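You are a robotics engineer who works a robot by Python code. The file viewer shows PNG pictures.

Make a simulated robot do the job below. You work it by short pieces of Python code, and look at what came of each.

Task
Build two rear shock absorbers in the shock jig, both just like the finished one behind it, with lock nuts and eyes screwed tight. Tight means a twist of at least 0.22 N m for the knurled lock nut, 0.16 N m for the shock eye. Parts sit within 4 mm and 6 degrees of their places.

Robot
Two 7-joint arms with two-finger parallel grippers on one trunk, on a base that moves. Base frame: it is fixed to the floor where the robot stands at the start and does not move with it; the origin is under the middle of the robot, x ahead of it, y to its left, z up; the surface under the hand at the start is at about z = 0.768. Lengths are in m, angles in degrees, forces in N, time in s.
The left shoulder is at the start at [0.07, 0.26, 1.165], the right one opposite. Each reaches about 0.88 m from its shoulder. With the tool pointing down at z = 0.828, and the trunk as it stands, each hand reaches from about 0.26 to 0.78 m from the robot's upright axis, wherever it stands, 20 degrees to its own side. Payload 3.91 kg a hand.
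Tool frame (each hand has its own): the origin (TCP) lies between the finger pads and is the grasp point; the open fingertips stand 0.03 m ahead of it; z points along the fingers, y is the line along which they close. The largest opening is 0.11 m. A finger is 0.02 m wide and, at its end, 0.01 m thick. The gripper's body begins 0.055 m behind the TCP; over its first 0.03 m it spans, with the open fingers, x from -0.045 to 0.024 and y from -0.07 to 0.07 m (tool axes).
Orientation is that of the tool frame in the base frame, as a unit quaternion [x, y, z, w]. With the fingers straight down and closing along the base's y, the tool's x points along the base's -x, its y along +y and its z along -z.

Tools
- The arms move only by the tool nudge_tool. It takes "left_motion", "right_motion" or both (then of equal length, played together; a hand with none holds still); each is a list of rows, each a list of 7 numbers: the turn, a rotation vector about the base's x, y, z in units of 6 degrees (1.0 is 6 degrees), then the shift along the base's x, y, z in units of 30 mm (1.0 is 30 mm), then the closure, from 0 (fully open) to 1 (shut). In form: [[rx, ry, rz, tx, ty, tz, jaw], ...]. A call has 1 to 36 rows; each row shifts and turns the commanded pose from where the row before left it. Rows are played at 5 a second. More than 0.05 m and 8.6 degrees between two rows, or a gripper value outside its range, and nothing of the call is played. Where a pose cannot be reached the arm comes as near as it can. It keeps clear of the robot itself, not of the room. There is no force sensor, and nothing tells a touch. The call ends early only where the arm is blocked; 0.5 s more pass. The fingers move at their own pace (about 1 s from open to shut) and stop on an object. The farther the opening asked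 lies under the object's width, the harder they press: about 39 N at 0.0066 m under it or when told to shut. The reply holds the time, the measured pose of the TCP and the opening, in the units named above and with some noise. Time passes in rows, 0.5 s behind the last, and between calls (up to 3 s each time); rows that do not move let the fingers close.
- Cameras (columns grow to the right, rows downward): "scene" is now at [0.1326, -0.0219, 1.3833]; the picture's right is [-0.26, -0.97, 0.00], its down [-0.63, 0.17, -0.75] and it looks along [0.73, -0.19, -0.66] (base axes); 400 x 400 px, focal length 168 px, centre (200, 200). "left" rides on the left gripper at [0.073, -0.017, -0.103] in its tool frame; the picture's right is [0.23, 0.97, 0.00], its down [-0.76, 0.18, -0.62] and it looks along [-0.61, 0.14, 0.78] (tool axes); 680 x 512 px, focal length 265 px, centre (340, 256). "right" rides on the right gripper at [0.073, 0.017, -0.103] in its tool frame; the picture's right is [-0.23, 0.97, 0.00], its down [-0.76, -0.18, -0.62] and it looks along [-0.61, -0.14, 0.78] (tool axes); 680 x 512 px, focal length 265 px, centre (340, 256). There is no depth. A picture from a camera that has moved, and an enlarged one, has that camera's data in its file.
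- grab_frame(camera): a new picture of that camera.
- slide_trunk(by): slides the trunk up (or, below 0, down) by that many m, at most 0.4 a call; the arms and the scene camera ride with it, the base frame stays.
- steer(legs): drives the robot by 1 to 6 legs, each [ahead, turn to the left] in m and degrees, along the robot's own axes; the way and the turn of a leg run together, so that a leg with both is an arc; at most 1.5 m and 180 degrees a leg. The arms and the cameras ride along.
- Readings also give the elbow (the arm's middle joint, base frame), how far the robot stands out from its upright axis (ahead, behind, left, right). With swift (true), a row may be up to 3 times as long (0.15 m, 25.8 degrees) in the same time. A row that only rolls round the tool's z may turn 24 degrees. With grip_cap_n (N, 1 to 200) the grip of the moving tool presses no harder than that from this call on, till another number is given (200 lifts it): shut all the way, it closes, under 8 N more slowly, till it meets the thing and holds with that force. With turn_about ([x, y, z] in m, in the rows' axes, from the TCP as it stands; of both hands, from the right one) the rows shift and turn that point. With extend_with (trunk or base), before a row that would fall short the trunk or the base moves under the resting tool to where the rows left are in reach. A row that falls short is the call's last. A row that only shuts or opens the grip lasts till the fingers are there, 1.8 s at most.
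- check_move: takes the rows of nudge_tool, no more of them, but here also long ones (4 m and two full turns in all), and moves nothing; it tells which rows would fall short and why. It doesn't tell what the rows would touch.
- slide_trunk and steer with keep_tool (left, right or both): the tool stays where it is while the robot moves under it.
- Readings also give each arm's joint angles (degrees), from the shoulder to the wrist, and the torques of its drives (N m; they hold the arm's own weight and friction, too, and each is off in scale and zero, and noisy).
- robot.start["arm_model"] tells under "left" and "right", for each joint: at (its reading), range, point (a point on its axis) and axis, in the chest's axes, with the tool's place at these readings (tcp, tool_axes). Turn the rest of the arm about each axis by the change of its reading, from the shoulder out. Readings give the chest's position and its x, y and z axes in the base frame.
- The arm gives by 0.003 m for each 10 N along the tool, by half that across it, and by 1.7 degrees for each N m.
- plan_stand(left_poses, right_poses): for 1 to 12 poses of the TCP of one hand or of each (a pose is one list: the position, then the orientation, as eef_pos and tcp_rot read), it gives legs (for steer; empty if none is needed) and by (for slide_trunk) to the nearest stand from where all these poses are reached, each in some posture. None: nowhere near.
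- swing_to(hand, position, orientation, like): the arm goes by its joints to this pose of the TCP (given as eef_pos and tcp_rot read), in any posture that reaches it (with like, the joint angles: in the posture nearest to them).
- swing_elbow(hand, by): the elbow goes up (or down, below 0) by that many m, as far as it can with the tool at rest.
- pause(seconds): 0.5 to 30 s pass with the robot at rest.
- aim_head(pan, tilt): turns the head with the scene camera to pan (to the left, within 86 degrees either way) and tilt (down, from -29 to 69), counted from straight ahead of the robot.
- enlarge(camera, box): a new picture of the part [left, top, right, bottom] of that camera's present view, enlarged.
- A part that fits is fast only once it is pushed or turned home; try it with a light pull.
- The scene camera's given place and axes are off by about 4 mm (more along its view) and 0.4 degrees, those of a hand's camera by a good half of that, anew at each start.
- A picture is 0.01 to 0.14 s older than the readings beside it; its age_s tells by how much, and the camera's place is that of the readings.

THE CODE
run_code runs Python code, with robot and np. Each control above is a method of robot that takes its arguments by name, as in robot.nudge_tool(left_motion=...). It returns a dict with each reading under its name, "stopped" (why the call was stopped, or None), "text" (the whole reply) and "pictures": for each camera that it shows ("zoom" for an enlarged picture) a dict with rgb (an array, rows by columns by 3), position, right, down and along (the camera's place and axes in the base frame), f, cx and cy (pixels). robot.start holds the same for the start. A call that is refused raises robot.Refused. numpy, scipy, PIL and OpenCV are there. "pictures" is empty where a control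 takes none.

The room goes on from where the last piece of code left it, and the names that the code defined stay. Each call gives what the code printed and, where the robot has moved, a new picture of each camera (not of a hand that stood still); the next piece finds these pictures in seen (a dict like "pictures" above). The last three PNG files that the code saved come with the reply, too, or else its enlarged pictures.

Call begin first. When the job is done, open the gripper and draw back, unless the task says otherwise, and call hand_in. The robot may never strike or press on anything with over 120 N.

Request:
begin()

```text
The code runs in /workdir/runs/start0.
time_s: 0.0
left_eef_pos: [0.4288, 0.4256, 1.1311]
left_tcp_rot: [0.0, 1.0, 0.0, 0.0]
left_grip_width: 0.1097
left_joint angles: [-18.6, 138.6, 23.7, 112.4, -66.3, 39.9, 139.7]
left_joint torques: [13.39, 10.75, 5.66, -5.54, 0.03, 0.15, 0.03]
left_elbow: [0.1922, 0.4987, 1.4323]
right_eef_pos: [0.5121, -0.3731, 1.0339]
right_tcp_rot: [0.0, 1.0, 0.0, 0.0]
right_grip_width: 0.1102
right_joint angles: [123.1, 45.7, -116.8, 101.4, -83.7, 21.6, 141.5]
right_joint torques: [18.38, -7.23, 6.95, -1.71, 0.17, 0.09, -0.06]
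right_elbow: [0.3133, -0.5126, 1.3099]
trunk travel left (down, up): [-0.675, 0.265]
robot x, y, heading: [0.0021, 0.0012, 0.0]
stands out: [0.565, 0.284, 0.584, 0.592]
chest position: [0.001, 0.0002, 1.1645]
chest axes: [[1.0, 0.0, -0.0002], [0.0, 1.0, 0.0], [0.0002, 0.0, 1.0]]
head pan, tilt: [-14.9, 41.1]
at 0 s; pictures: scene, right, left
```

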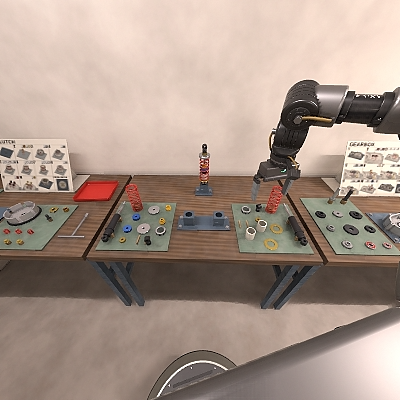

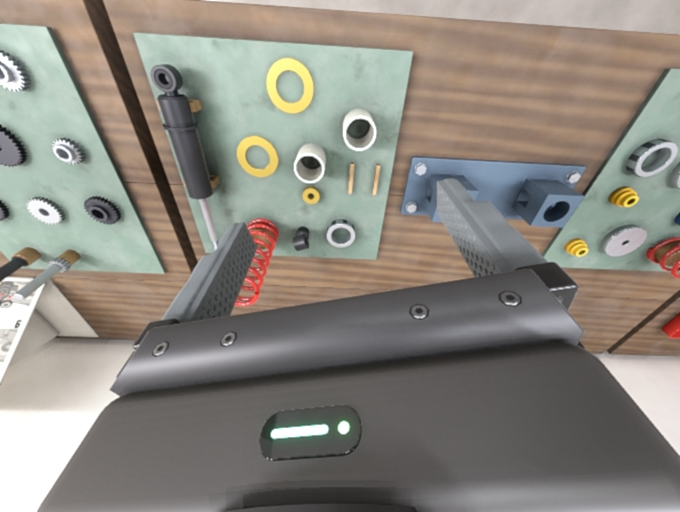

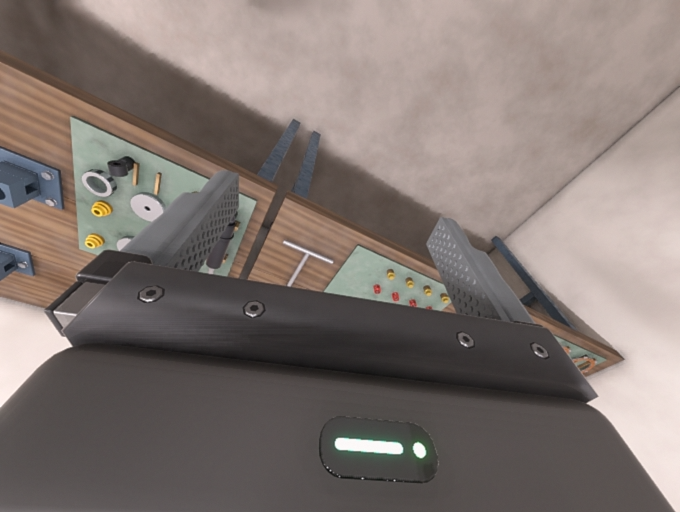

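```python
import numpy as np
print(robot.start.keys())
print(robot.start['arm_model'])
for k,p in robot.start['pictures'].items():
    print(k,{a:b for a,b in p.items() if a!='rgb'})
r=robot.enlarge(camera='scene',box=[170,135,240,205])
r=robot.enlarge(camera='scene',box=[90,175,180,265])
r=robot.enlarge(camera='scene',box=[225,175,315,265])
print(r['text'])
```

```text
dict_keys(['stopped', 'text', 'time_s', 'left_eef_pos', 'left_tcp_rot', 'left_grip_width', 'left_joint angles', 'left_joint torques', 'left_elbow', 'right_eef_pos', 'right_tcp_rot', 'right_grip_width', 'right_joint angles', 'right_joint torques', 'right_elbow', 'trunk travel left (down, up)', 'robot x, y, heading', 'stands out', 'chest position', 'chest axes', 'head pan, tilt', 'pictures', 'arm_model'])
{'left': {'at': [-18.64, 138.58, 23.71, 112.45, -66.27, 39.88, 139.7], 'range': [[-66.0, 170.0], [-23.0, 147.0], [-147.0, 147.0], [2.0, 144.0], [-84.0, 84.0], [-115.0, 115.0], [-172.0, 172.0]], 'point': [[0.0698, 0.1878, 0.0001], [0.0698, 0.2601, 0.0001], [0.097, 0.3352, 0.0808], [0.19, 0.5011, 0.2677], [0.3912, 0.3932, 0.216], [0.4292, 0.4254, 0.1565], [0.4292, 0.4254, 0.1015]], 'axis': [[0.0, -1.0, 0.0], [0.9476, 0.0, -0.3194], [-0.2396, -0.6615, -0.7106], [0.1875, 0.6866, -0.7024], [-0.5851, -0.4963, -0.6413], [-0.6468, 0.7627, -0.0001], [-0.0002, -0.0001, 1.0]], 'slides': [False, False, False, False, False, False, False], 'tcp': [0.4292, 0.4254, -0.0335], 'tool_axes': [[-1.0, 0.0001, -0.0002], [0.0001, 1.0, 0.0001], [0.0002, 0.0001, -1.0]]}, 'right': {'at': [123.14, 45.73, -116.8, 101.39, -83.65, 21.63, 141.49], 'range': [[-66.0, 170.0], [-23.0, 147.0], [-147.0, 147.0], [2.0, 144.0], [-84.0, 84.0], [-115.0, 115.0], [-172.0, 172.0]], 'point': [[0.0698, -0.1878, 0.0001], [0.0698, -0.2602, 0.0001], [0.1362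, -0.3414, 0.0434], [0.3152, -0.5118, 0.1437], [0.4888, -0.3552, 0.1312], [0.5112, -0.373, 0.0592], [0.5112, -0.373, 0.0042]], 'axis': [[0.0, -1.0, 0.0], [0.5468, 0.0, -0.8373], [0.5845, -0.716, 0.3817], [-0.2178, 0.3147, 0.9239], [0.7273, -0.5789, 0.3687], [0.6228, 0.7824, 0.0], [0.0, 0.0, -1.0]], 'slides': [False, False, False, False, False, False, False], 'tcp': [0.5112, -0.373, -0.1308], 'tool_axes': [[-1.0, 0.0001, 0.0], [0.0001, 1.0, 0.0], [0.0, 0.0, -1.0]]}}
scene {'position': array([ 0.1326, -0.0219,  1.3833]), 'right': array([-0.2574, -0.9663,  0.    ]), 'down': array([-0.6349,  0.1691, -0.7538]), 'along': array([ 0.7284, -0.1941, -0.6571]), 'f': 168.3, 'cx': 200.0, 'cy': 200.0, 'age_s': 0.045}
right {'position': array([ 0.4372, -0.3549,  1.1378]), 'right': array([2.274e-01, 9.738e-01, 9.000e-04]), 'down': array([ 0.7616, -0.1783,  0.6231]), 'along': array([ 0.6069, -0.141 , -0.7821]), 'f': 265.1, 'cx': 340.0, 'cy': 256.0, 'age_s': 0.042}
left {'position': array([0.3559, 0.409 , 1.2334]), 'right': array([-0.2274,  0.9738, -0.0011]), 'down': array([0.7622, 0.1787, 0.6223]), 'along': array([ 0.6062,  0.1407, -0.7828]), 'f': 265.1, 'cx': 340.0, 'cy': 256.0, 'age_s': 0.035}
4.45 times; it has an f, cx and cy of its own
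at 0 s; pictures: 002_zoom.png, 003_zoom.png, 004_zoom.png
```

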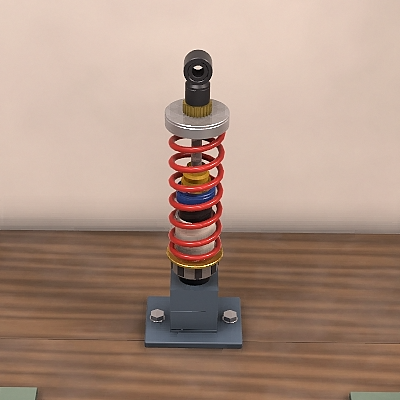

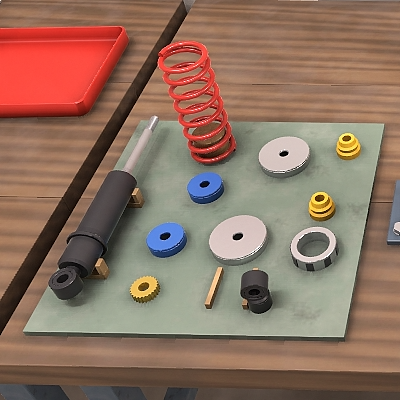

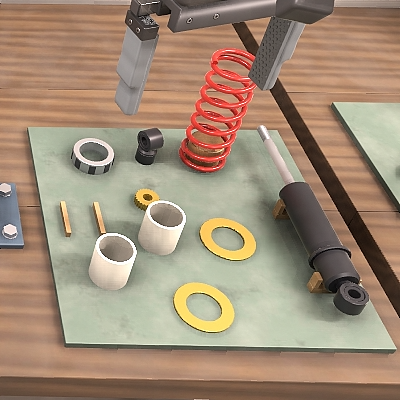

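```python
r=robot.enlarge(camera='scene',box=[187,140,222,175])
r=robot.enlarge(camera='scene',box=[187,160,222,195])
r=robot.enlarge(camera='scene',box=[170,185,240,255])
print(r['pictures']['zoom']['rgb'].shape)
import os; print(os.listdir('.'))
```

```text
(400, 400, 3)
['now.json', '.link', '.new', '.mark', '.shown', 'printed.txt', 'pics']
at 0 s; pictures: 005_zoom.png, 006_zoom.png, 007_zoom.png
```

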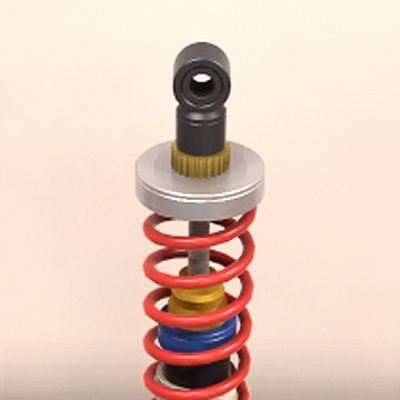

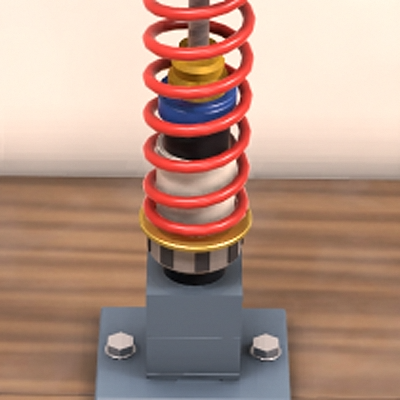

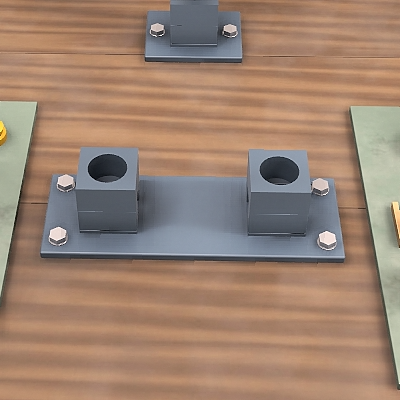

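```python
from scipy.spatial.transform import Rotation as R
from PIL import Image, ImageDraw
import cv2, json
np.set_printoptions(precision=4,suppress=True,linewidth=160)
def ray(p,u,v):
    d=np.array(p['along'])+np.array(p['right'])*(u-p['cx'])/p['f']+np.array(p['down'])*(v-p['cy'])/p['f']
    return np.array(p['position']),d/np.linalg.norm(d)
def onz(p,u,v,z):
    o,d=ray(p,u,v); return o+d*(z-o[2])/d[2]
def proj(p,X):
    X=np.array(X,float)-np.array(p['position'])
    w=X@np.array(p['along'])
    return np.stack([p['cx']+p['f']*(X@np.array(p['right']))/w,p['cy']+p['f']*(X@np.array(p['down']))/w],-1)
def tri(obs):
    A=np.zeros((3,3));b=np.zeros(3)
    for p,u,v in obs:
        o,d=ray(p,u,v);M=np.eye(3)-np.outer(d,d);A+=M;b+=M@o
    X=np.linalg.solve(A,b)
    return X,[np.round(proj(p,X)-[u,v],1) for p,u,v in obs]
S0=robot.start['pictures']['scene'];R0=robot.start['pictures']['right'];L0=robot.start['pictures']['left']
for n,(u,v) in dict(jigFL=(177,230),jigFR=(230,231),ref=(204,195),matL_FL=(95,250),matL_FR=(168,251),matL_BR=(176,203),matR_FL=(240,253),matR_FR=(314,254),matR_BL=(231,203),edgeL=(90,258),edgeR=(322,262),backL=(132,175),backR=(300,177)).items():
    print(n,onz(S0,u,v,0.768))
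print(tri([(S0,231,203.5),(R0,378,260)]))
print(tri([(S0,239.5,253),(R0,413,51)]))
print(tri([(S0,314,254),(R0,134,33)]))
```

```text
jigFL [ 0.6382 -0.0467  0.768 ]
jigFR [ 0.5698 -0.281   0.768 ]
ref [ 0.8511 -0.2372  0.768 ]
matL_FL [0.6217 0.2987 0.768 ]
matL_FR [0.539  0.0065 0.768 ]
matL_BR [ 0.8243 -0.0708  0.768 ]
matR_FL [ 0.454  -0.2768  0.768 ]
matR_FR [ 0.3724 -0.5656  0.768 ]
matR_BL [ 0.7471 -0.3606  0.768 ]
edgeL [0.5875 0.3108 0.768 ]
edgeR [ 0.3353 -0.5697  0.768 ]
backL [1.1786 0.1713 0.768 ]
backR [ 0.868  -0.9007  0.768 ]
(array([ 0.7428, -0.3573,  0.7716]), [array([-0.2, -0.4]), array([-0.5, -1.2])])
(array([ 0.4599, -0.2769,  0.7608]), [array([-0.3, -0.3]), array([-1.1, -1.3])])
(array([ 0.3759, -0.5722,  0.7595]), [array([-0.2,  0. ]), array([-1. , -0.3])])
at 0 s; pictures: none, as the robot has not moved
```

```python
ST={'r':robot.start}
JAW={'left':0.0,'right':0.0}
def upd(r):
    if 'left_eef_pos' in r: ST['r']=r
    if r.get('stopped'): print('STOPPED:',r['stopped'])
    return r
def pose(h):
    r=ST['r'];return np.array(r[h+'_eef_pos']),R.from_quat(r[h+'_tcp_rot'])
r=upd(robot.nudge_tool(right_motion=[[0,0,0,0,0,1,0]]*3))
print(r['text'])
r=upd(robot.steer(legs=[[0,-16],[0.08,0]]))
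r=upd(robot.aim_head(pan=0,tilt=45))
print(r['text'])
```

```text
time_s: 1.1
left_eef_pos: [0.4287, 0.4259, 1.1308]
left_tcp_rot: [0.0, 1.0, 0.0, 0.0]
left_grip_width: 0.1097
left_joint angles: [-18.7, 138.6, 23.7, 112.4, -66.2, 39.8, 139.7]
left_joint torques: [13.93, 10.48, 5.7, -5.61, 0.01, 0.21, 0.0]
left_elbow: [0.1903, 0.5008, 1.4352]
right_eef_pos: [0.5105, -0.3711, 1.1222]
right_tcp_rot: [0.0, 1.0, 0.0, 0.0]
right_grip_width: 0.1102
right_joint angles: [141.2, 37.4, -134.2, 97.2, -77.4, 37.0, 138.3]
right_joint torques: [16.87, -6.75, 5.67, -3.82, 0.22, 0.01, -0.09]
right_elbow: [0.285, -0.474, 1.3979]
right joints allow a turn about the tool's z of: [30.0, -310.0]
trunk travel left (down, up): [-0.675, 0.265]
robot x, y, heading: [0.0021, 0.0012, 0.0]
stands out: [0.564, 0.284, 0.584, 0.556]
chest position: [0.0008, 0.0005, 1.1648]
chest axes: [[1.0, 0.0, 0.0], [0.0, 1.0, -0.0003], [0.0, 0.0003, 1.0]]
head pan, tilt: [-14.9, 41.1]
time_s: 4.9
left_eef_pos: [0.6071, 0.2695, 1.131]
left_tcp_rot: [0.138, 0.99, 0.0, 0.0]
left_grip_width: 0.1097
left_joint angles: [-18.7, 138.6, 23.7, 112.4, -66.2, 39.9, 139.7]
left_joint torques: [13.47, 10.74, 5.65, -5.51, 0.04, 0.14, 0.03]
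left_elbow: [0.3955, 0.4074, 1.4342]
right_eef_pos: [0.4646, -0.518, 1.1231]
right_tcp_rot: [0.138, 0.99, 0.001, 0.0]
right_grip_width: 0.1102
right_joint angles: [141.2, 37.4, -134.1, 97.2, -77.5, 37.0, 138.3]
right_joint torques: [16.73, -7.29, 5.54, -3.81, 0.22, -0.01, -0.04]
right_elbow: [0.2187, -0.553, 1.3964]
trunk travel left (down, up): [-0.675, 0.265]
robot x, y, heading: [0.0788, -0.0222, -15.8]
stands out: [0.564, 0.284, 0.584, 0.556]
chest position: [0.0767, -0.0227, 1.1652]
chest axes: [[0.9617, -0.2739, 0.0001], [0.2739, 0.9617, 0.0], [-0.0001, 0.0, 1.0]]
head pan, tilt: [0.0, 45.1]
at 5 s; pictures: scene, right, left
```

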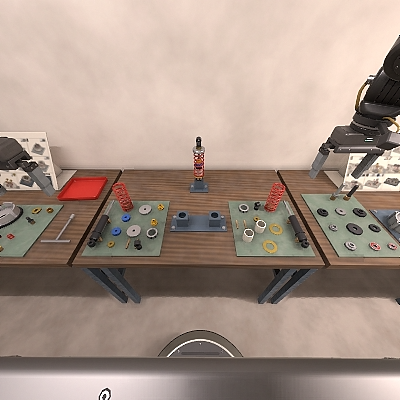

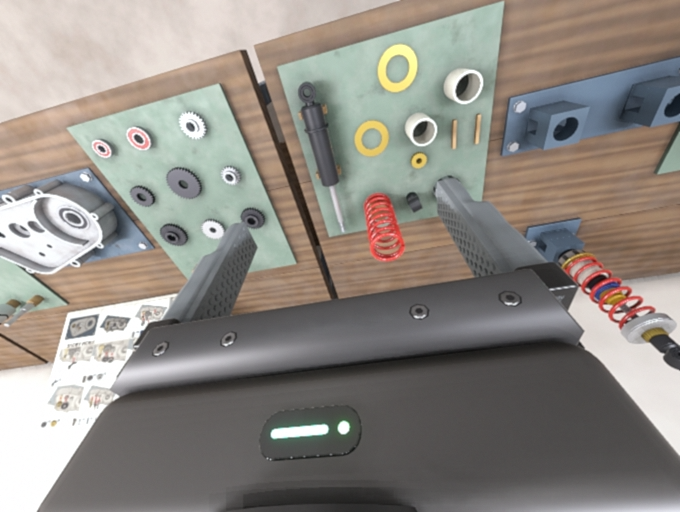

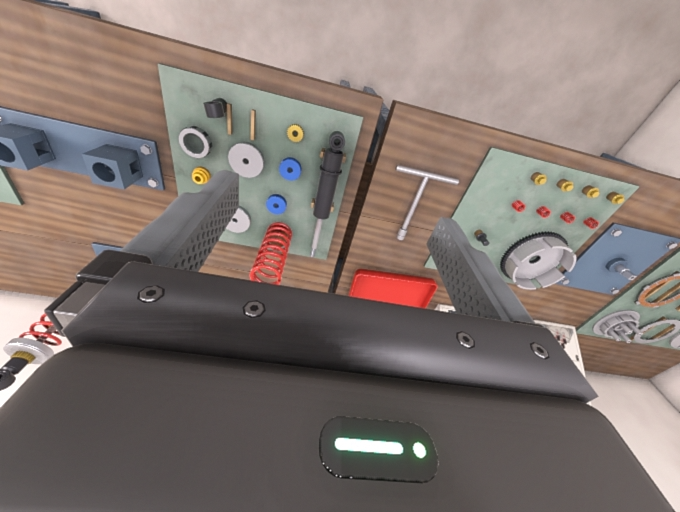

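```python
S1=seen['scene'];R1=seen['right'];L1=seen['left']
def zoom(cam,box):
    return robot.enlarge(camera=cam,box=[int(round(b)) for b in box])['pictures']['zoom']
zR1=zoom('right',[270,20,520,270]); zL1=zoom('left',[150,60,380,290]); zL2=zoom('left',[0,90,170,220])
for z in (zR1,zL1,zL2): print(z['rgb'].shape,z['f'],z['cx'],z['cy'])
```

```text
(512, 680, 3) 542.9 227.4 483.3
(512, 680, 3) 590.1 507.0 436.3
(512, 680, 3) 1044.1 1339.1 653.8
at 5 s; pictures: 012_zoom.png, 013_zoom.png, 014_zoom.png
```

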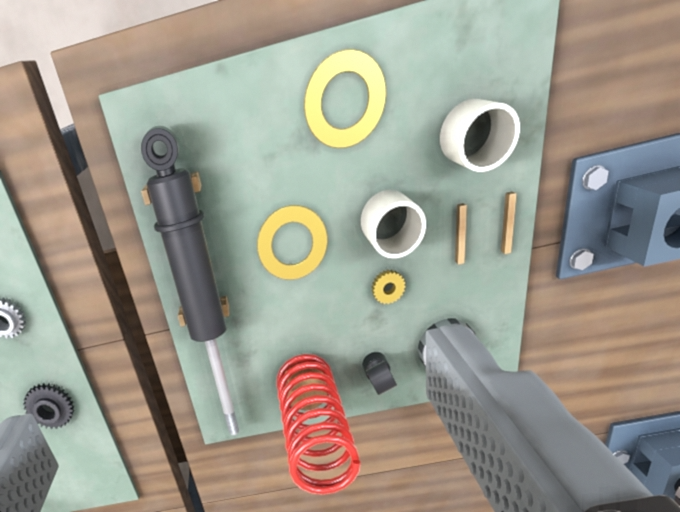

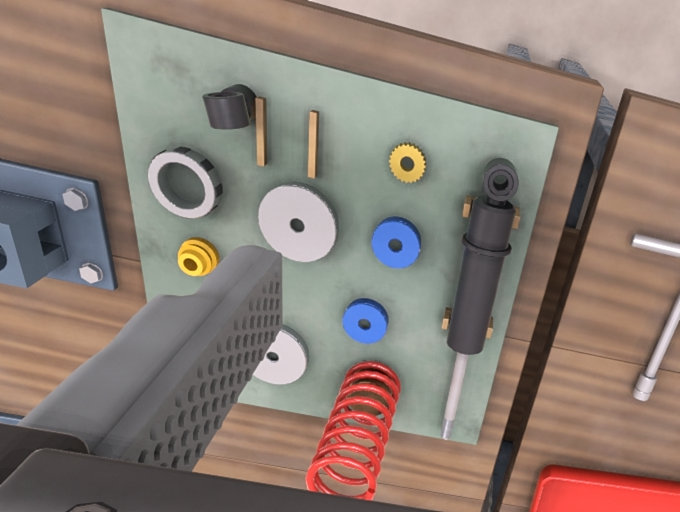

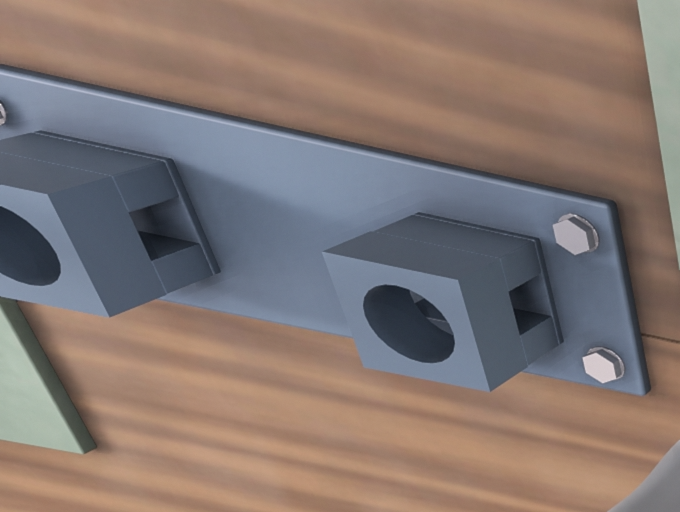

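```python
TH=np.radians(-16.0)
RT=R.from_rotvec([0,0,TH])
def T2B(p): return RT.apply(p)
def B2T(p): return RT.inv().apply(p)
def camT(p):
    q=dict(p)
    for k in ('position','right','down','along'): q[k]=B2T(np.array(p[k],float))
    return q
def poseT(h,r=None):
    r=r or ST['r'];return B2T(np.array(r[h+'_eef_pos'])),RT.inv()*R.from_quat(r[h+'_tcp_rot'])
for i in range(4):
    r=upd(robot.pause(seconds=0.5))
    print(r['left_eef_pos'],r['left_tcp_rot'],r['right_eef_pos'],r['right_tcp_rot'],r['right_joint torques'],r['robot x, y, heading'])
print(r.keys())
s=camT(S1)
for n,(u,v) in dict(edgeL=(76,264),edgeR=(321,265),jigFL=(171,231),jigFR=(226,231),ref=(198,192)).items():
    print(n,onz(s,u,v,0.768))
a=camT(zR1);b=camT(zL1)
for n,(u,v) in dict(mat1=(100,96),mat2=(204,444),w1=(345,98),w2=(292,242),nut=(389,287),sl1=(468,130),sl2=(388,218),eye=(374,362),spr=(303,380),dEye=(160,148),dTip=(234,433)).items(): print('R',n,onz(a,u,v,0.77))
for n,(u,v) in dict(mat1=(102,9),mat2=(557,127),mat3=(477,443),ring=(185,182),seat1=(297,224),seat2=(273,355),nut=(407,162),bl1=(395,244),bl2=(365,322),bump=(198,258),eye=(240,100),spr=(372,388),dEye=(500,178),dTip=(446,437)).items(): print('L',n,onz(b,u,v,0.77))
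```

```text
[0.6072, 0.2694, 1.1309] [0.138, 0.99, 0.0, 0.0] [0.4647, -0.518, 1.123] [0.138, 0.99, 0.001, 0.0] [16.71, -8.09, 5.55, -3.47, 0.21, -0.06, -0.04] [0.0788, -0.0222, -15.8]
[0.6073, 0.2694, 1.1309] [0.138, 0.99, 0.0, 0.0] [0.4648, -0.5181, 1.123] [0.138, 0.99, 0.001, 0.0] [16.8, -8.17, 5.86, -3.59, 0.19, -0.05, -0.2] [0.0788, -0.0222, -15.8]
[0.6073, 0.2694, 1.1309] [0.138, 0.99, 0.0, 0.0] [0.4648, -0.5181, 1.123] [0.138, 0.99, 0.001, 0.0] [17.02, -8.05, 5.69, -3.94, 0.15, -0.08, -0.07] [0.0788, -0.0222, -15.8]
[0.6073, 0.2694, 1.1309] [0.138, 0.99, 0.0, 0.0] [0.4648, -0.5181, 1.123] [0.138, 0.99, 0.001, 0.0] [16.9, -8.01, 5.36, -3.62, 0.18, 0.06, -0.14] [0.0788, -0.0222, -15.8]
dict_keys(['stopped', 'text', 'time_s', 'left_eef_pos', 'left_tcp_rot', 'left_grip_width', 'left_joint angles', 'left_joint torques', 'left_elbow', 'right_eef_pos', 'right_tcp_rot', 'right_grip_width', 'right_joint angles', 'right_joint torques', 'right_elbow', 'trunk travel left (down, up)', 'robot x, y, heading', 'stands out', 'chest position', 'chest axes', 'head pan, tilt', 'pictures'])
edgeL [0.4838 0.4612 0.768 ]
edgeR [ 0.4823 -0.446   0.768 ]
jigFL [0.6308 0.1269 0.768 ]
jigFR [ 0.6314 -0.1109  0.768 ]
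ref [0.8812 0.0128 0.768 ]
R mat1 [ 0.5206 -0.4434  0.77  ]
R mat2 [ 0.8158 -0.4467  0.77  ]
R w1 [ 0.5596 -0.28    0.77  ]
R w2 [ 0.6439 -0.3297  0.77  ]
R nut [ 0.6973 -0.2564  0.77  ]
R sl1 [ 0.5979 -0.197   0.77  ]
R sl2 [ 0.6433 -0.2547  0.77  ]
R eye [ 0.7632 -0.2728  0.77  ]
R spr [ 0.7667 -0.3384  0.77  ]
R dEye [ 0.5591 -0.4125  0.77  ]
R dTip [ 0.8097 -0.4141  0.77  ]
L mat1 [0.5145 0.1631 0.77  ]
L mat2 [0.5129 0.4647 0.77  ]
L mat3 [0.8097 0.4672 0.77  ]
L ring [0.6128 0.204  0.77  ]
L seat1 [0.6255 0.2861 0.77  ]
L seat2 [0.7514 0.2667 0.77  ]
L nut [0.5605 0.3641 0.77  ]
L bl1 [0.6237 0.3626 0.77  ]
L bl2 [0.6988 0.3451 0.77  ]
L bump [0.6721 0.2084 0.77  ]
L eye [0.5472 0.2465 0.77  ]
L spr [0.7669 0.3573 0.77  ]
L dEye [0.5556 0.433  0.77  ]
L dTip [0.8093 0.4353 0.77  ]
at 7 s; pictures: scene
```

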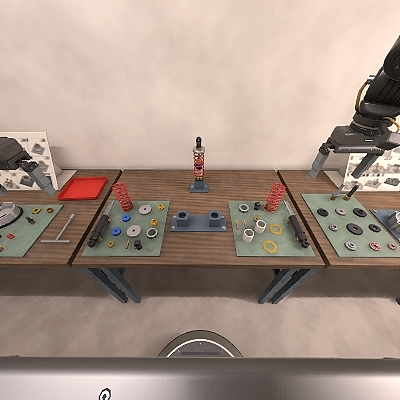

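```python
DOWN=R.from_quat([0,1,0,0])
def Rz(a): return R.from_euler('z',a,degrees=True)
def Ry(a): return R.from_euler('y',a,degrees=True)
def Rx(a): return R.from_euler('x',a,degrees=True)
def ori(yaw=0,tilt=0,flip=False):
    # tilt>0: fingers lean toward +x (before yaw); flip: camera on the far/top side
    o=DOWN*(Rz(180) if flip else Rz(0))
    return Rz(yaw)*Ry(-tilt)*o
def mkrows(p0,r0,wps,jaw,step=0.03,ang=6.0,n=None):
    rows=[]
    for wp in wps:
        p1,r1=wp[0],wp[1]
        p1=p0 if p1 is None else np.array(p1,float); r1=r0 if r1 is None else r1
        dp=T2B(p1-p0); rv=T2B((r1*r0.inv()).as_rotvec(degrees=True))
        k=n or max(1,int(np.ceil(np.linalg.norm(dp)/step-1e-6)),int(np.ceil(np.linalg.norm(rv)/ang-1e-6)))
        for i in range(k): rows.append([*(rv/k/6.0),*(dp/k/0.03),jaw])
        p0,r0=p1,r1
    return [[float(x) for x in r_] for r_ in rows]
def show(h):
    p,q=poseT(h);r=ST['r'];M=q.as_matrix()
    print(h,'p',p,'z',M[:,2].round(3),'y',M[:,1].round(3),'w',r[h+'_grip_width'],'q',r[h+'_joint angles'],'t',r['time_s'])
def go(h,p=None,q=None,jaw=None,step=0.03,ang=6.0,wps=None,quiet=False,hold=0,**kw):
    if jaw is not None: JAW[h]=jaw
    p0,r0=poseT(h)
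    wps=wps or [(p,q)]
    rows=mkrows(p0,r0,wps,JAW[h],step,ang)+[[0,0,0,0,0,0,JAW[h]]]*hold
    for i in range(0,len(rows),36):
        r=upd(robot.nudge_tool(**{h+'_motion':rows[i:i+36]},**kw))
        if r.get('stopped'): break
    if not quiet:
        pe,re=poseT(h)
        pt=[w[0] for w in wps if w[0] is not None]; qt=[w[1] for w in wps if w[1] is not None]
        print('  err mm',((pe-(pt[-1] if pt else p0))*1000).round(1),'deg',(re*(qt[-1] if qt else r0).inv()).as_rotvec(degrees=True).round(2))
        show(h)
    return r
def chk(h,wps,p0=None):
    p0,r0=poseT(h)
    rows=mkrows(p0,r0,wps,JAW[h],n=1)
    r=robot.check_move(**{h+'_motion':rows}); print(r['text']); return r
chk('right',[([0.66,-0.30,1.0],ori(0,0))])
chk('left',[([0.66,0.30,1.0],ori(0,0))])
r=go('right',[0.66,-0.30,1.0],ori(0,0))
r=go('left',[0.66,0.30,1.0],ori(0,0))
r=upd(robot.pause(seconds=0.5));show('left');show('right')
```

```text
every row is in reach
left hand would fall short: row 1 (row 1: joint 1, 2, 5 at its end (1 is at the shoulder); short by 0.011 m and 0.0 degrees; another posture of the arm reaches the last pose; with extend_with the robot looks for a place from which the rows are in reach)
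  err mm [ 3.1  0.7 -0.5] deg [0.11 0.02 0.13]
right p [ 0.6631 -0.2993  0.9995] z [-0.     0.002 -1.   ] y [-0.002  1.     0.002] w 0.1102 q [120.1, 28.8, -128.0, 88.2, -68.5, 26.7, 145.7] t 8.7
  err mm [-6.3  4.9  5. ] deg [-0.02  0.11  0.13]
left p [0.6537 0.3049 1.005 ] z [-0.002 -0.    -1.   ] y [-0.002  1.    -0.   ] w 0.1097 q [-66.1, 147.1, 67.2, 87.3, -81.8, 20.3, 141.8] t 10.8
left p [0.6538 0.305  1.0048] z [ 0.  0. -1.] y [-0.002  1.     0.   ] w 0.1097 q [-66.1, 147.0, 67.1, 87.4, -81.6, 20.3, 141.9] t 11.3
right p [ 0.6623 -0.2998  1.    ] z [-0.     0.002 -1.   ] y [-0.002  1.     0.002] w 0.1102 q [120.2, 28.9, -128.0, 88.3, -68.5, 26.8, 145.6] t 11.3
at 11 s; pictures: scene, right, left
```

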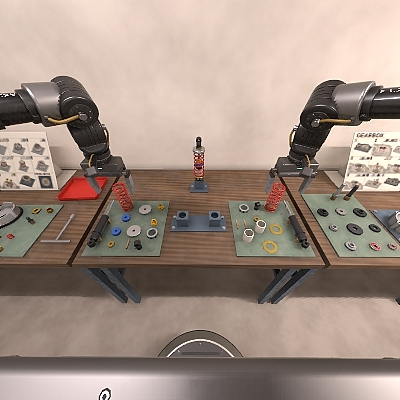

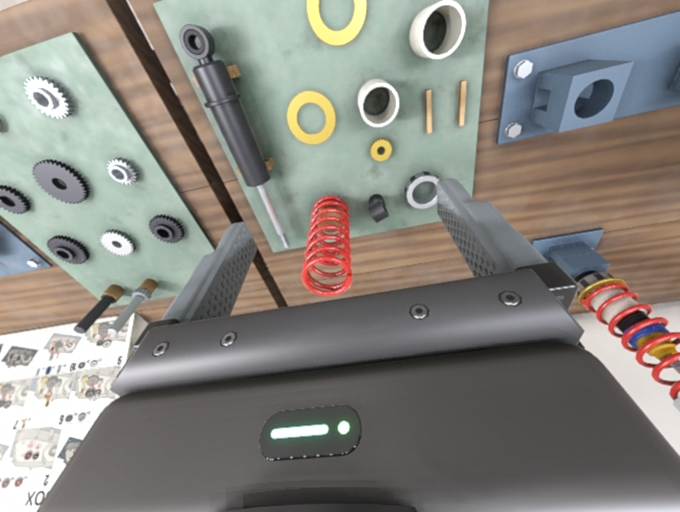

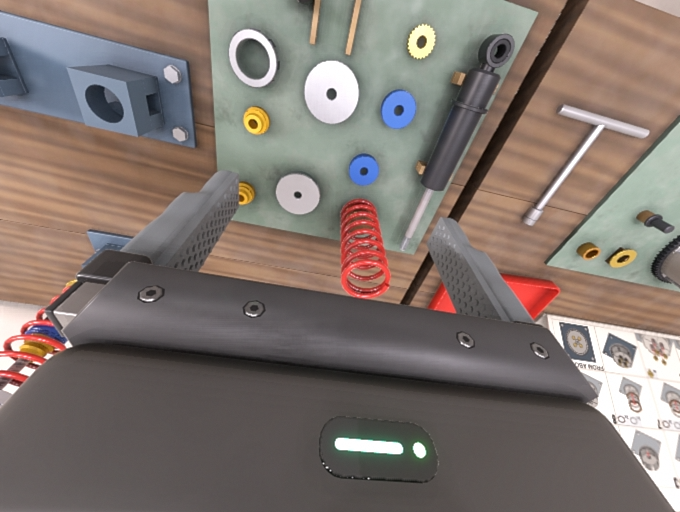

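```python
def zc(cam,u,v,w):
    # zoom about (u,v), w px wide
    W,H=(400,400) if cam=='scene' else (680,512)
    h=w*H/W
    l=min(max(u-w/2,0),W-w);t=min(max(v-h/2,0),H-h)
    return camT(zoom(cam,[l,t,l+w,t+h]))
def grab(cam): return camT(robot.grab_frame(camera=cam)['pictures'][cam])
V={}
V['R2']=camT(seen['right']);V['L2']=camT(seen['left'])
V['R2a']=zc('right',225,80,170);V['R2b']=zc('right',260,195,170);V['R2c']=zc('right',400,150,200)
```

```text
at 11 s; pictures: 026_zoom.png, 027_zoom.png, 028_zoom.png
```

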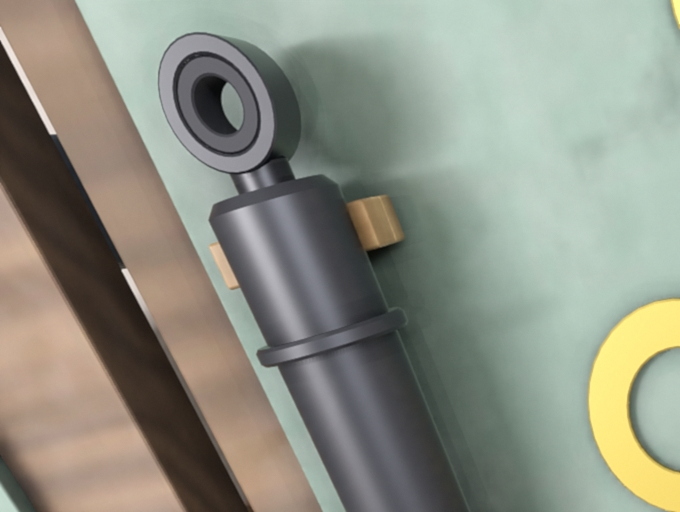

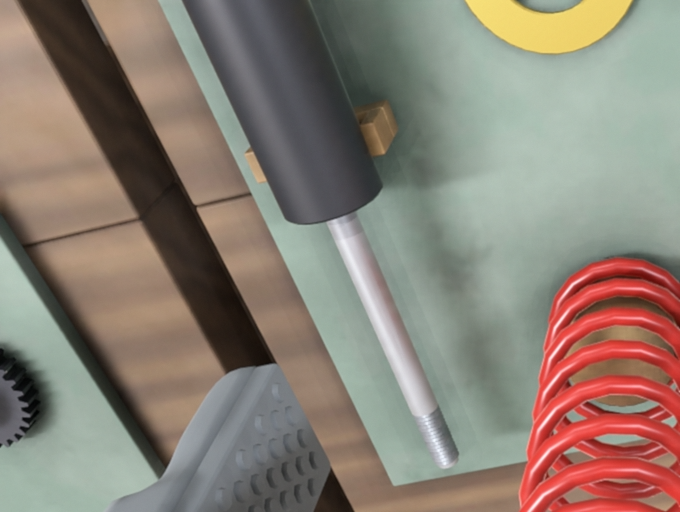

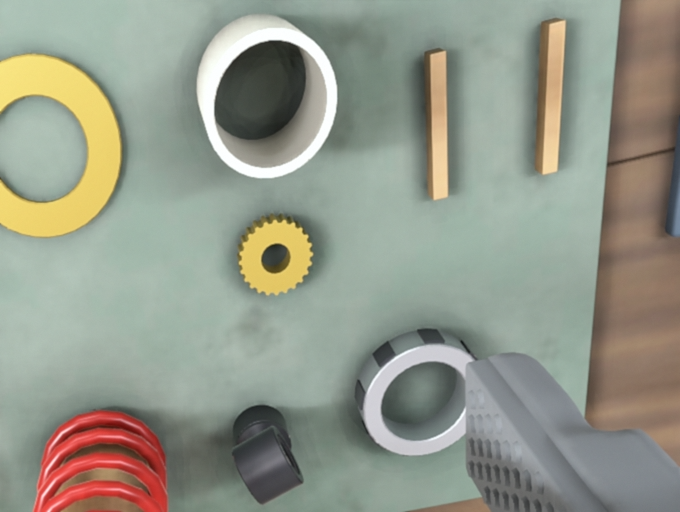

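```python
V['L2a']=zc('left',290,80,180);V['L2b']=zc('left',310,175,180);V['R2d']=zc('right',615,315,200)
```

```text
at 11 s; pictures: 029_zoom.png, 030_zoom.png, 031_zoom.png
```

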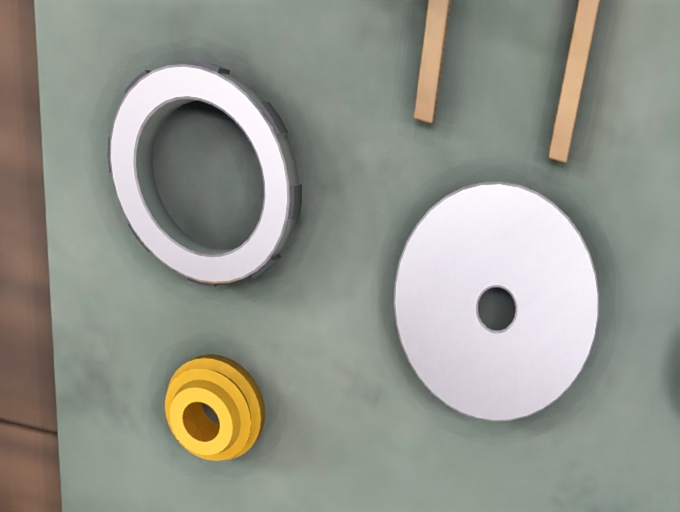

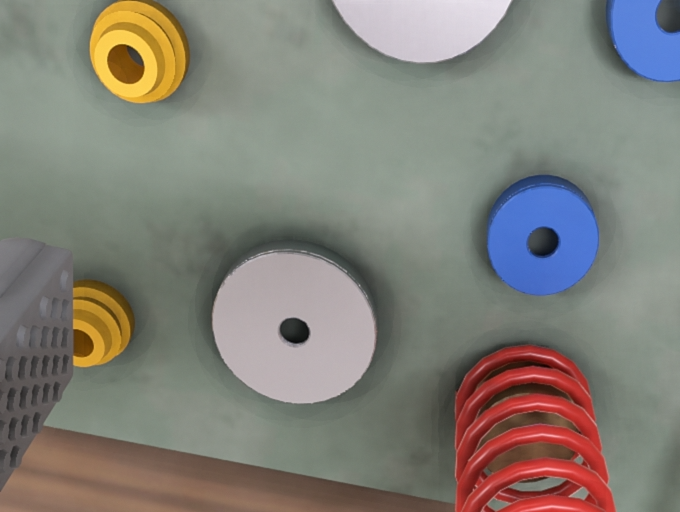

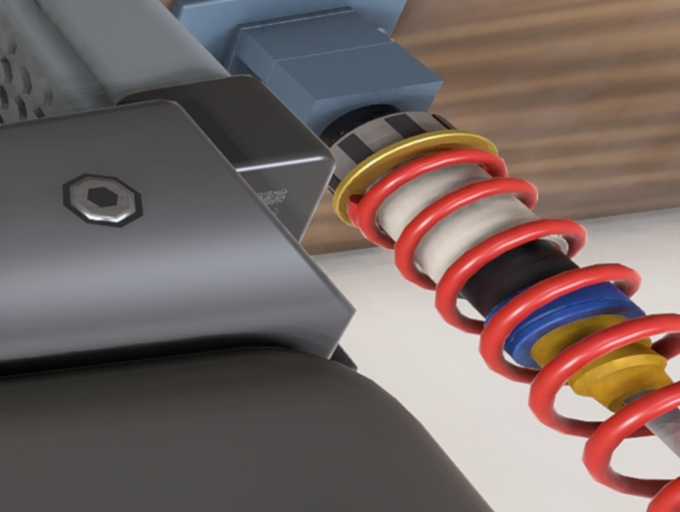

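```python
from scipy.optimize import least_squares
AM=robot.start['arm_model']
def fk_chest(h,q,full=False):
    m=AM[h];Rm=np.eye(3);t=np.zeros(3);pts=[]
    for i in range(7):
        a=np.array(m['axis'][i]);a=a/np.linalg.norm(a);p=np.array(m['point'][i])
        pts.append(Rm@p+t)
        th=np.radians(q[i]-m['at'][i]);K=np.array([[0,-a[2],a[1]],[a[2],0,-a[0]],[-a[1],a[0],0]])
        Ri=np.eye(3)+np.sin(th)*K+(1-np.cos(th))*K@K
        t=Rm@(p-Ri@p)+t;Rm=Rm@Ri
    P=Rm@np.array(m['tcp'])+t;M=Rm@np.array(m['tool_axes']).T
    return (P,M,np.array(pts)) if full else (P,M)
def chestT(dz=0):
    r=ST['r'];return B2T(np.array(r['chest position']))+[0,0,dz],RT.inv().as_matrix()@np.array(r['chest axes']).T
def fk(h,q,dz=0,full=False):
    c,C=chestT(dz);P,M,pts=fk_chest(h,q,True)
    return (C@P+c,C@M,pts@C.T+c) if full else (C@P+c,C@M)
for h in('left','right'):
    P,M=fk(h,ST['r'][h+'_joint angles']);print(P,poseT(h)[0],(R.from_matrix(M)*poseT(h)[1].inv()).as_rotvec(degrees=True))
RNG=np.array(AM['left']['range'])
def margin(q): return np.minimum(q-RNG[:,0],RNG[:,1]-q)
def ik(h,p,q,q0,dz=0,w=1e-3):
    Mt=q.as_matrix();p=np.array(p,float);mid=RNG.mean(1);half=(RNG[:,1]-RNG[:,0])/2
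    def f(x):
        P,M=fk(h,x,dz);e=R.from_matrix(M@Mt.T).as_rotvec()
        return np.r_[(P-p),0.3*e,w*((x-mid)/half)**3]
    s=least_squares(f,np.clip(q0,RNG[:,0]+.1,RNG[:,1]-.1),bounds=(RNG[:,0],RNG[:,1]),x_scale=50,max_nfev=80)
    return s.x,np.linalg.norm(s.fun[:6])
def iks(h,p,q,dz=0,n=10,seed=0,pr=True):
    rg=np.random.default_rng(seed);out=[]
    for i in range(n):
        x,e=ik(h,p,q,rg.uniform(RNG[:,0],RNG[:,1])*0.8,dz)
        if e<1e-3 and not any(np.abs(x-o).max()<15 for o in out): out.append(x)
    out.sort(key=lambda x:-margin(x).min())
    if pr:
        for x in out: print('   ',x.round(0),'margin',margin(x).min().round(0),'elbow',fk(h,x,dz,True)[2][3].round(2))
    return out
import time;t=time.time()
print(chestT())
for h,s in(('left',1),('right',-1)):
    print(h,'down mat');iks(h,[0.66,0.3*s,1.0],ori(0,0))
    print(h,'down mat low');iks(h,[0.62,0.3*s,0.8],ori(0,0))
print(time.time()-t)
```

```text
[0.6532 0.3049 1.0059] [0.6538 0.305  1.0048] [-0.0301  0.0264 -0.0087]
[ 0.6612 -0.2986  1.0008] [ 0.6623 -0.2998  1.    ] [-0.0978  0.0219  0.0487]
(array([0.0798, 0.0005, 1.1658]), array([[ 1.    , -0.0018,  0.0002],
       [ 0.0018,  1.    ,  0.0001],
       [-0.0002, -0.0001,  1.    ]]))
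left down mat
    [ 119.   29. -126.   88.  -70.   26.  145.] margin 14.0 elbow [0.46 0.42 1.32]
    [ 121.  -20.  130.   90.   62.   29. -157.] margin 3.0 elbow [0.47 0.16 1.34]
left down mat low
    [  91.   35. -114.   91.  -67.    0.  146.] margin 17.0 elbow [0.47 0.46 1.16]
    [  98.  -23.  128.   93.   55.    5. -160.] margin 0.0 elbow [0.51 0.14 1.2 ]
right down mat
    [ 119.   30. -126.   88.  -70.   26.  145.] margin 14.0 elbow [ 0.46 -0.42  1.32]
    [ 121.  -19.  130.   90.   62.   29. -158.] margin 4.0 elbow [ 0.47 -0.16  1.34]
right down mat low
    [  91.   36. -114.   92.  -67.    0.  146.] margin 17.0 elbow [ 0.47 -0.46  1.16]
    [  98.  -22.  127.   93.   55.    5. -160.] margin 1.0 elbow [ 0.51 -0.14  1.2 ]
7.390014410018921
at 11 s; pictures: none, as the robot has not moved
```

```python
t=time.time()
h='right'
for name,p,q in [
 ('jig top down yaw0',[0.67,-0.06,1.05],ori(0,0)),
 ('jig level flip yaw0',[0.67,-0.06,0.9],ori(0,90,True)),
 ('jig level flip yaw45',[0.67,-0.06,0.9],ori(45,90,True)),
 ('jig level noflip yaw0',[0.67,-0.06,0.9],ori(0,90,False)),
 ('jig 45 flip yaw45',[0.67,-0.06,0.9],ori(45,45,True)),
 ('jig 45 flip yaw90',[0.67,-0.06,0.9],ori(90,45,True)),
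 ('jig 45 flip yaw0',[0.67,-0.06,0.9],ori(0,45,True)),
 ('damper down flip',[0.66,-0.41,0.8],ori(0,0,True)),
 ('damper -30 flip',[0.66,-0.41,0.8],ori(0,-30,True)),
 ('damper -30 noflip',[0.66,-0.41,0.8],ori(0,-30,False)),
 ('mat 45 flip',[0.66,-0.25,0.8],ori(0,45,True)),
 ]:
    print(name);iks(h,p,q,n=6)
print(time.time()-t)
```

```text
jig top down yaw0
    [ 120.   -1. -121.   72.  -70.   38.  161.] margin 11.0 elbow [ 0.48 -0.23  1.34]
jig level flip yaw0
    [ 10.  -7. -39. 104.  43. -20. 164.] margin 8.0 elbow [ 0.24 -0.2   0.8 ]
jig level flip yaw45
    [  40.   35.  -72.  104.   15.  -12. -132.] margin 40.0 elbow [ 0.37 -0.45  0.92]
    [  23.   25.  -39.  104.  -10.  -12. -144.] margin 28.0 elbow [ 0.31 -0.4   0.85]
jig level noflip yaw0
    [ 16.  -0. -50. 103.  54. -24. -11.] margin 23.0 elbow [ 0.27 -0.23  0.81]
jig 45 flip yaw45
    [ 74.  31. -80. 106. -50. -30. -78.] margin 34.0 elbow [ 0.48 -0.43  1.07]
    [  29.  -18.  -13.  105.   58. -103.   98.] margin 5.0 elbow [ 0.35 -0.14  0.87]
jig 45 flip yaw90
    [  84.   29.  -95.   85.  -43.   20. -118.] margin 41.0 elbow [ 0.5  -0.41  1.13]
    [105. -17. 147.  77.  80.   0. -54.] margin 0.0 elbow [ 0.51 -0.16  1.24]
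jig 45 flip yaw0
    [  34.    4.  -37.  109.  -23.  -98. -120.] margin 17.0 elbow [ 0.38 -0.27  0.87]
    [ 102.    2. -121.  105.  -67.  -40.   14.] margin 17.0 elbow [ 0.52 -0.25  1.23]
damper down flip
    [  91.   41. -117.   74.  -65.    8.  -55.] margin 19.0 elbow [ 0.46 -0.49  1.16]
damper -30 flip
damper -30 noflip
    [  67.    9.  -23.    6.   60. -115.  -69.] margin 0.0 elbow [ 0.51 -0.31  1.05]
mat 45 flip
    [  20.   25.  -19.  110.  -47.  -72. -106.] margin 34.0 elbow [ 0.3  -0.41  0.85]
    [ 52.  44. -71. 110. -46. -62. -62.] margin 34.0 elbow [ 0.39 -0.5   1.  ]
    [ 32.  36. -40. 110. -50. -67. -82.] margin 34.0 elbow [ 0.34 -0.47  0.91]
    [ 12. -11.   1. 111.  36. -75. 139.] margin 12.0 elbow [ 0.26 -0.19  0.81]
16.739444732666016
at 11 s; pictures: none, as the robot has not moved
```

```python
def swing(h,p,q,like=None):
    kw=dict(hand=h,position=[float(x) for x in T2B(np.array(p,float))],orientation=[float(x) for x in (RT*q).as_quat()])
    if like is not None: kw['like']=[float(x) for x in like]
    try: r=upd(robot.swing_to(**kw))
    except robot.Refused as e:
        print('REFUSED',e);return None
    pe,re=poseT(h);print('  err mm',((pe-p)*1000).round(1),'deg',(re*q.inv()).as_rotvec(degrees=True).round(2));show(h);return r
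r=go('left',[0.56,0.40,1.10],ori(0,0))
s=iks('left',[0.56,0.40,1.08],ori(0,0),n=6)
r=swing('left',[0.56,0.40,1.08],ori(0,0),like=[120,45,-120,100,-75,25,140])
```

```text
err mm [-1.1  1.7 -0.5] deg [-0.1  -0.13  0.13]
left p [0.5589 0.4017 1.0995] z [ 0.002 -0.002 -1.   ] y [-0.002  1.    -0.002] w 0.1097 q [-34.9, 137.0, 40.4, 105.1, -73.9, 34.1, 139.9] t 12.9
    [ 141.   45. -136.  106.  -76.   31.  140.] margin 8.0 elbow [0.34 0.51 1.37]
    [-33. 140.  32. 107. -65.  34. 143.] margin 7.0 elbow [0.33 0.49 1.4 ]
  err mm [ 0.2  0.8 -1.4] deg [ 0.03 -0.23  0.13]
left p [0.5602 0.4008 1.0786] z [ 0.004  0.001 -1.   ] y [-0.002  1.     0.001] w 0.1097 q [140.4, 45.7, -134.4, 106.3, -76.5, 30.0, 140.9] t 19.2
at 19 s; pictures: scene, left
```

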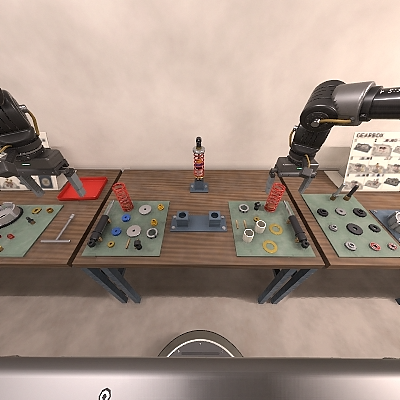

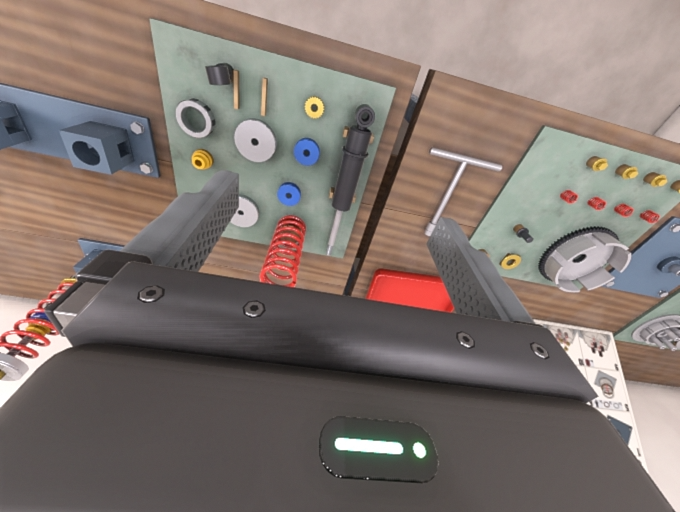

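```python
CAL={'left':[],'right':[]}
def settle(s=0.6): return upd(robot.pause(seconds=s))
def snap(h):
    r=settle(); p,q=poseT(h)
    d=dict(full=grab(h),z=zc(h,340,128,340),p=p,q=q); CAL[h].append(d); return d
go('right',[0.62,-0.27,1.0],ori(0,0),quiet=True);snap('right')
go('right',[0.66,-0.28,1.0],ori(90,0),ang=8,quiet=True);snap('right');show('right')
go('right',[0.68,-0.30,1.0],ori(180,0),ang=8,quiet=True);snap('right');show('right')
go('left',[0.62,0.28,1.0],ori(0,0),quiet=True);snap('left');show('left')
go('left',[0.66,0.29,1.0],ori(-90,0),ang=8,quiet=True);snap('left');show('left')
go('left',[0.68,0.31,1.0],ori(-180,0),ang=8,quiet=True);snap('left');show('left')
```

```text
right p [ 0.6586 -0.2796  1.    ] z [ 0.008  0.004 -1.   ] y [-1.     0.007 -0.008] w 0.1102 q [120.8, 27.2, -128.3, 90.1, -66.6, 26.7, 59.8] t 24.1
right p [ 0.6792 -0.3006  1.0011] z [ 0.  0. -1.] y [ 0. -1.  0.] w 0.1102 q [119.4, 26.4, -130.0, 82.7, -67.6, 29.1, -37.1] t 27.7
left p [0.6204 0.2786 1.0025] z [-0.     0.002 -1.   ] y [-0.     1.     0.002] w 0.1097 q [122.1, 31.2, -125.2, 100.3, -68.2, 23.6, 155.2] t 30.0
left p [0.6593 0.2921 0.9993] z [-0.002  0.001 -1.   ] y [ 1.     0.001 -0.002] w 0.1097 q [120.7, 27.5, -129.0, 88.9, -67.0, 27.5, 57.5] t 33.5
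left p [0.6801 0.3103 0.9993] z [ 0.006  0.001 -1.   ] y [ 0.    -1.    -0.001] w 0.1097 q [119.5, 27.2, -130.2, 82.8, -67.4, 28.6, -38.0] t 36.9
at 37 s; pictures: scene, right, left, 050_zoom.png, 054_zoom.png, 058_zoom.png
```

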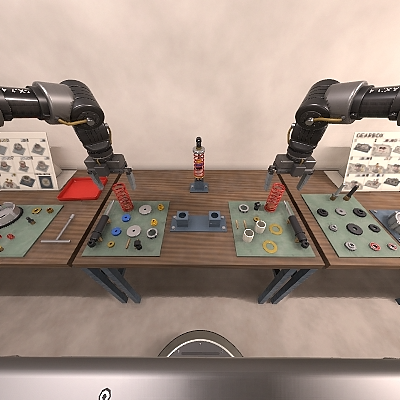

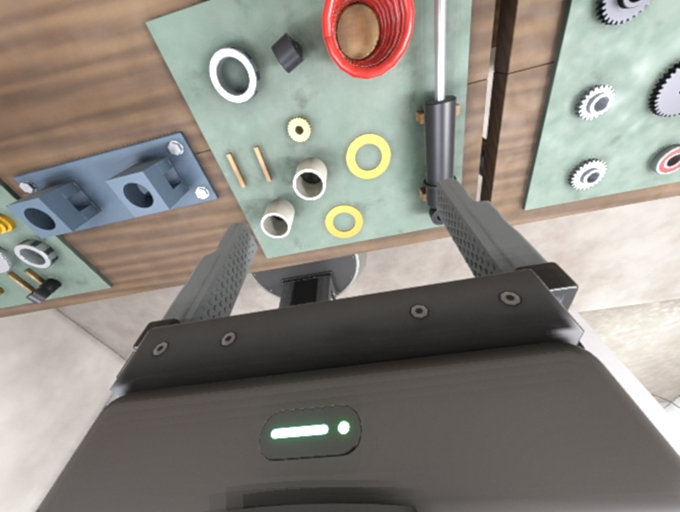

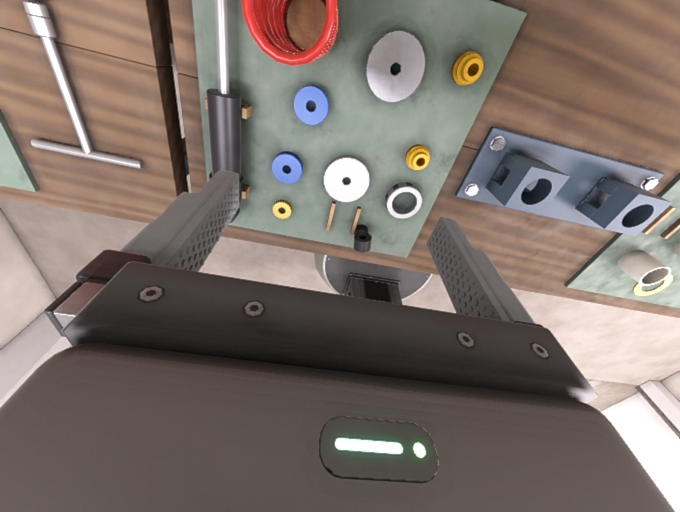

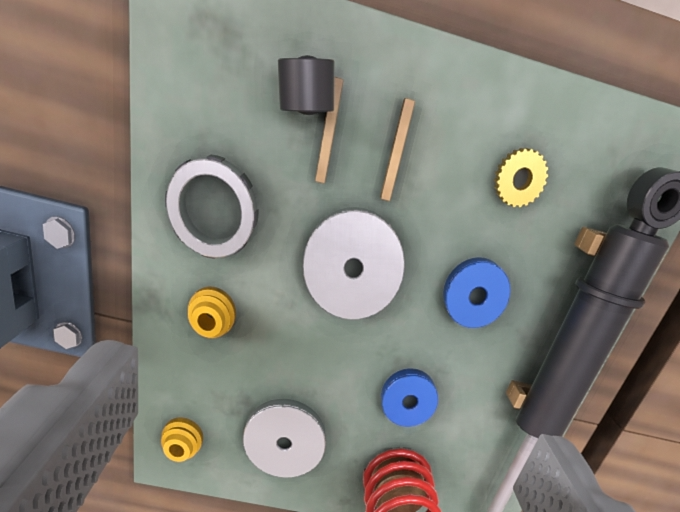

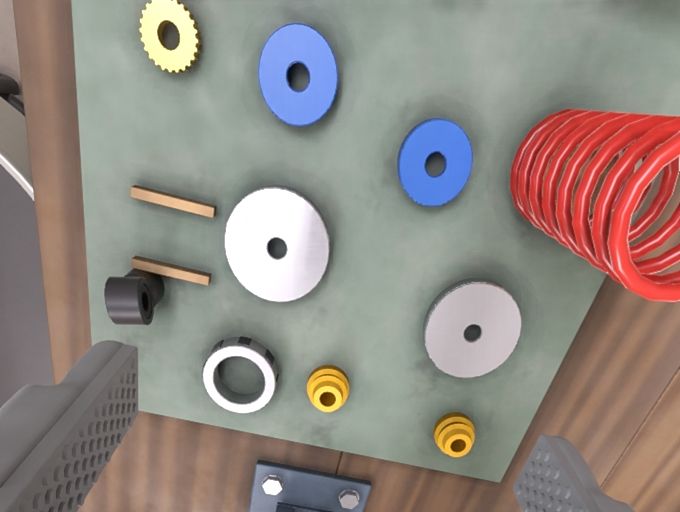

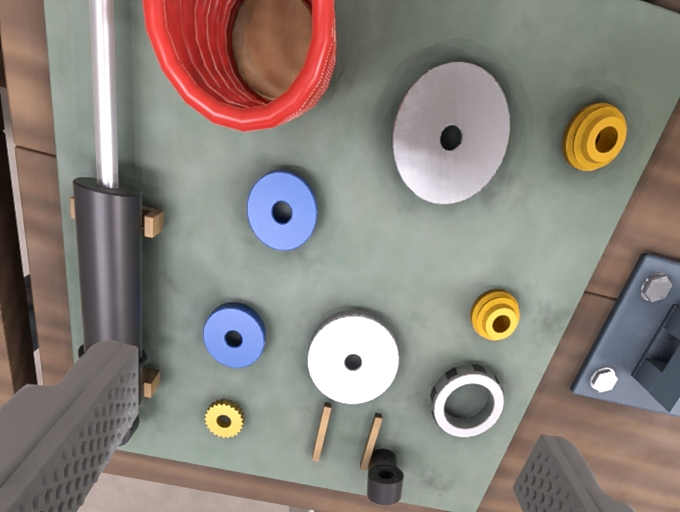

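```python
for h,s in(('right',-1),('left',1)):
    wps=[([0.66,0.26*s,0.99],ori(-20*s,40,True))]
    chk(h,wps)
    go(h,wps=wps);snap(h)
    wps=[([0.64,0.22*s,0.93],ori(-20*s,80,True))]
    rr=chk(h,wps)
    if 'every row' in rr['text']:
        go(h,wps=wps);snap(h)
```

```text
every row is in reach
  err mm [ 1.6  0.3 -0.7] deg [-0.26 -0.22 -0.46]
right p [ 0.6616 -0.2597  0.9893] z [ 0.609  0.212 -0.765] y [ 0.335 -0.942  0.006] w 0.1102 q [114.9, 47.6, -119.7, 119.8, -46.0, -21.6, -43.5] t 38.8
every row is in reach
  err mm [-0.5  0.4  0.6] deg [-0.1   0.04  0.56]
right p [ 0.6395 -0.2196  0.9306] z [ 0.922  0.346 -0.175] y [ 0.351 -0.936  0.002] w 0.1102 q [64.9, 53.4, -112.0, 125.1, 49.3, -41.7, -129.5] t 41.4
every row is in reach
  err mm [ 0.7  0.8 -1. ] deg [ 0.35  0.03 -0.06]
left p [0.6607 0.2608 0.989 ] z [ 0.603 -0.216 -0.768] y [-0.343 -0.939 -0.006] w 0.1097 q [114.8, 47.7, -119.4, 119.6, -46.1, -21.0, -44.2] t 44.1
every row is in reach
  err mm [ 0.6 -0.6  1.7] deg [ 0.06  0.24 -0.33]
left p [0.6406 0.2194 0.9317] z [ 0.923 -0.342 -0.178] y [-0.347 -0.938  0.   ] w 0.1097 q [64.9, 53.3, -111.3, 125.0, 48.5, -42.3, -129.1] t 46.6
at 47 s; pictures: scene, right, left, 069_zoom.png, 074_zoom.png, 079_zoom.png
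```

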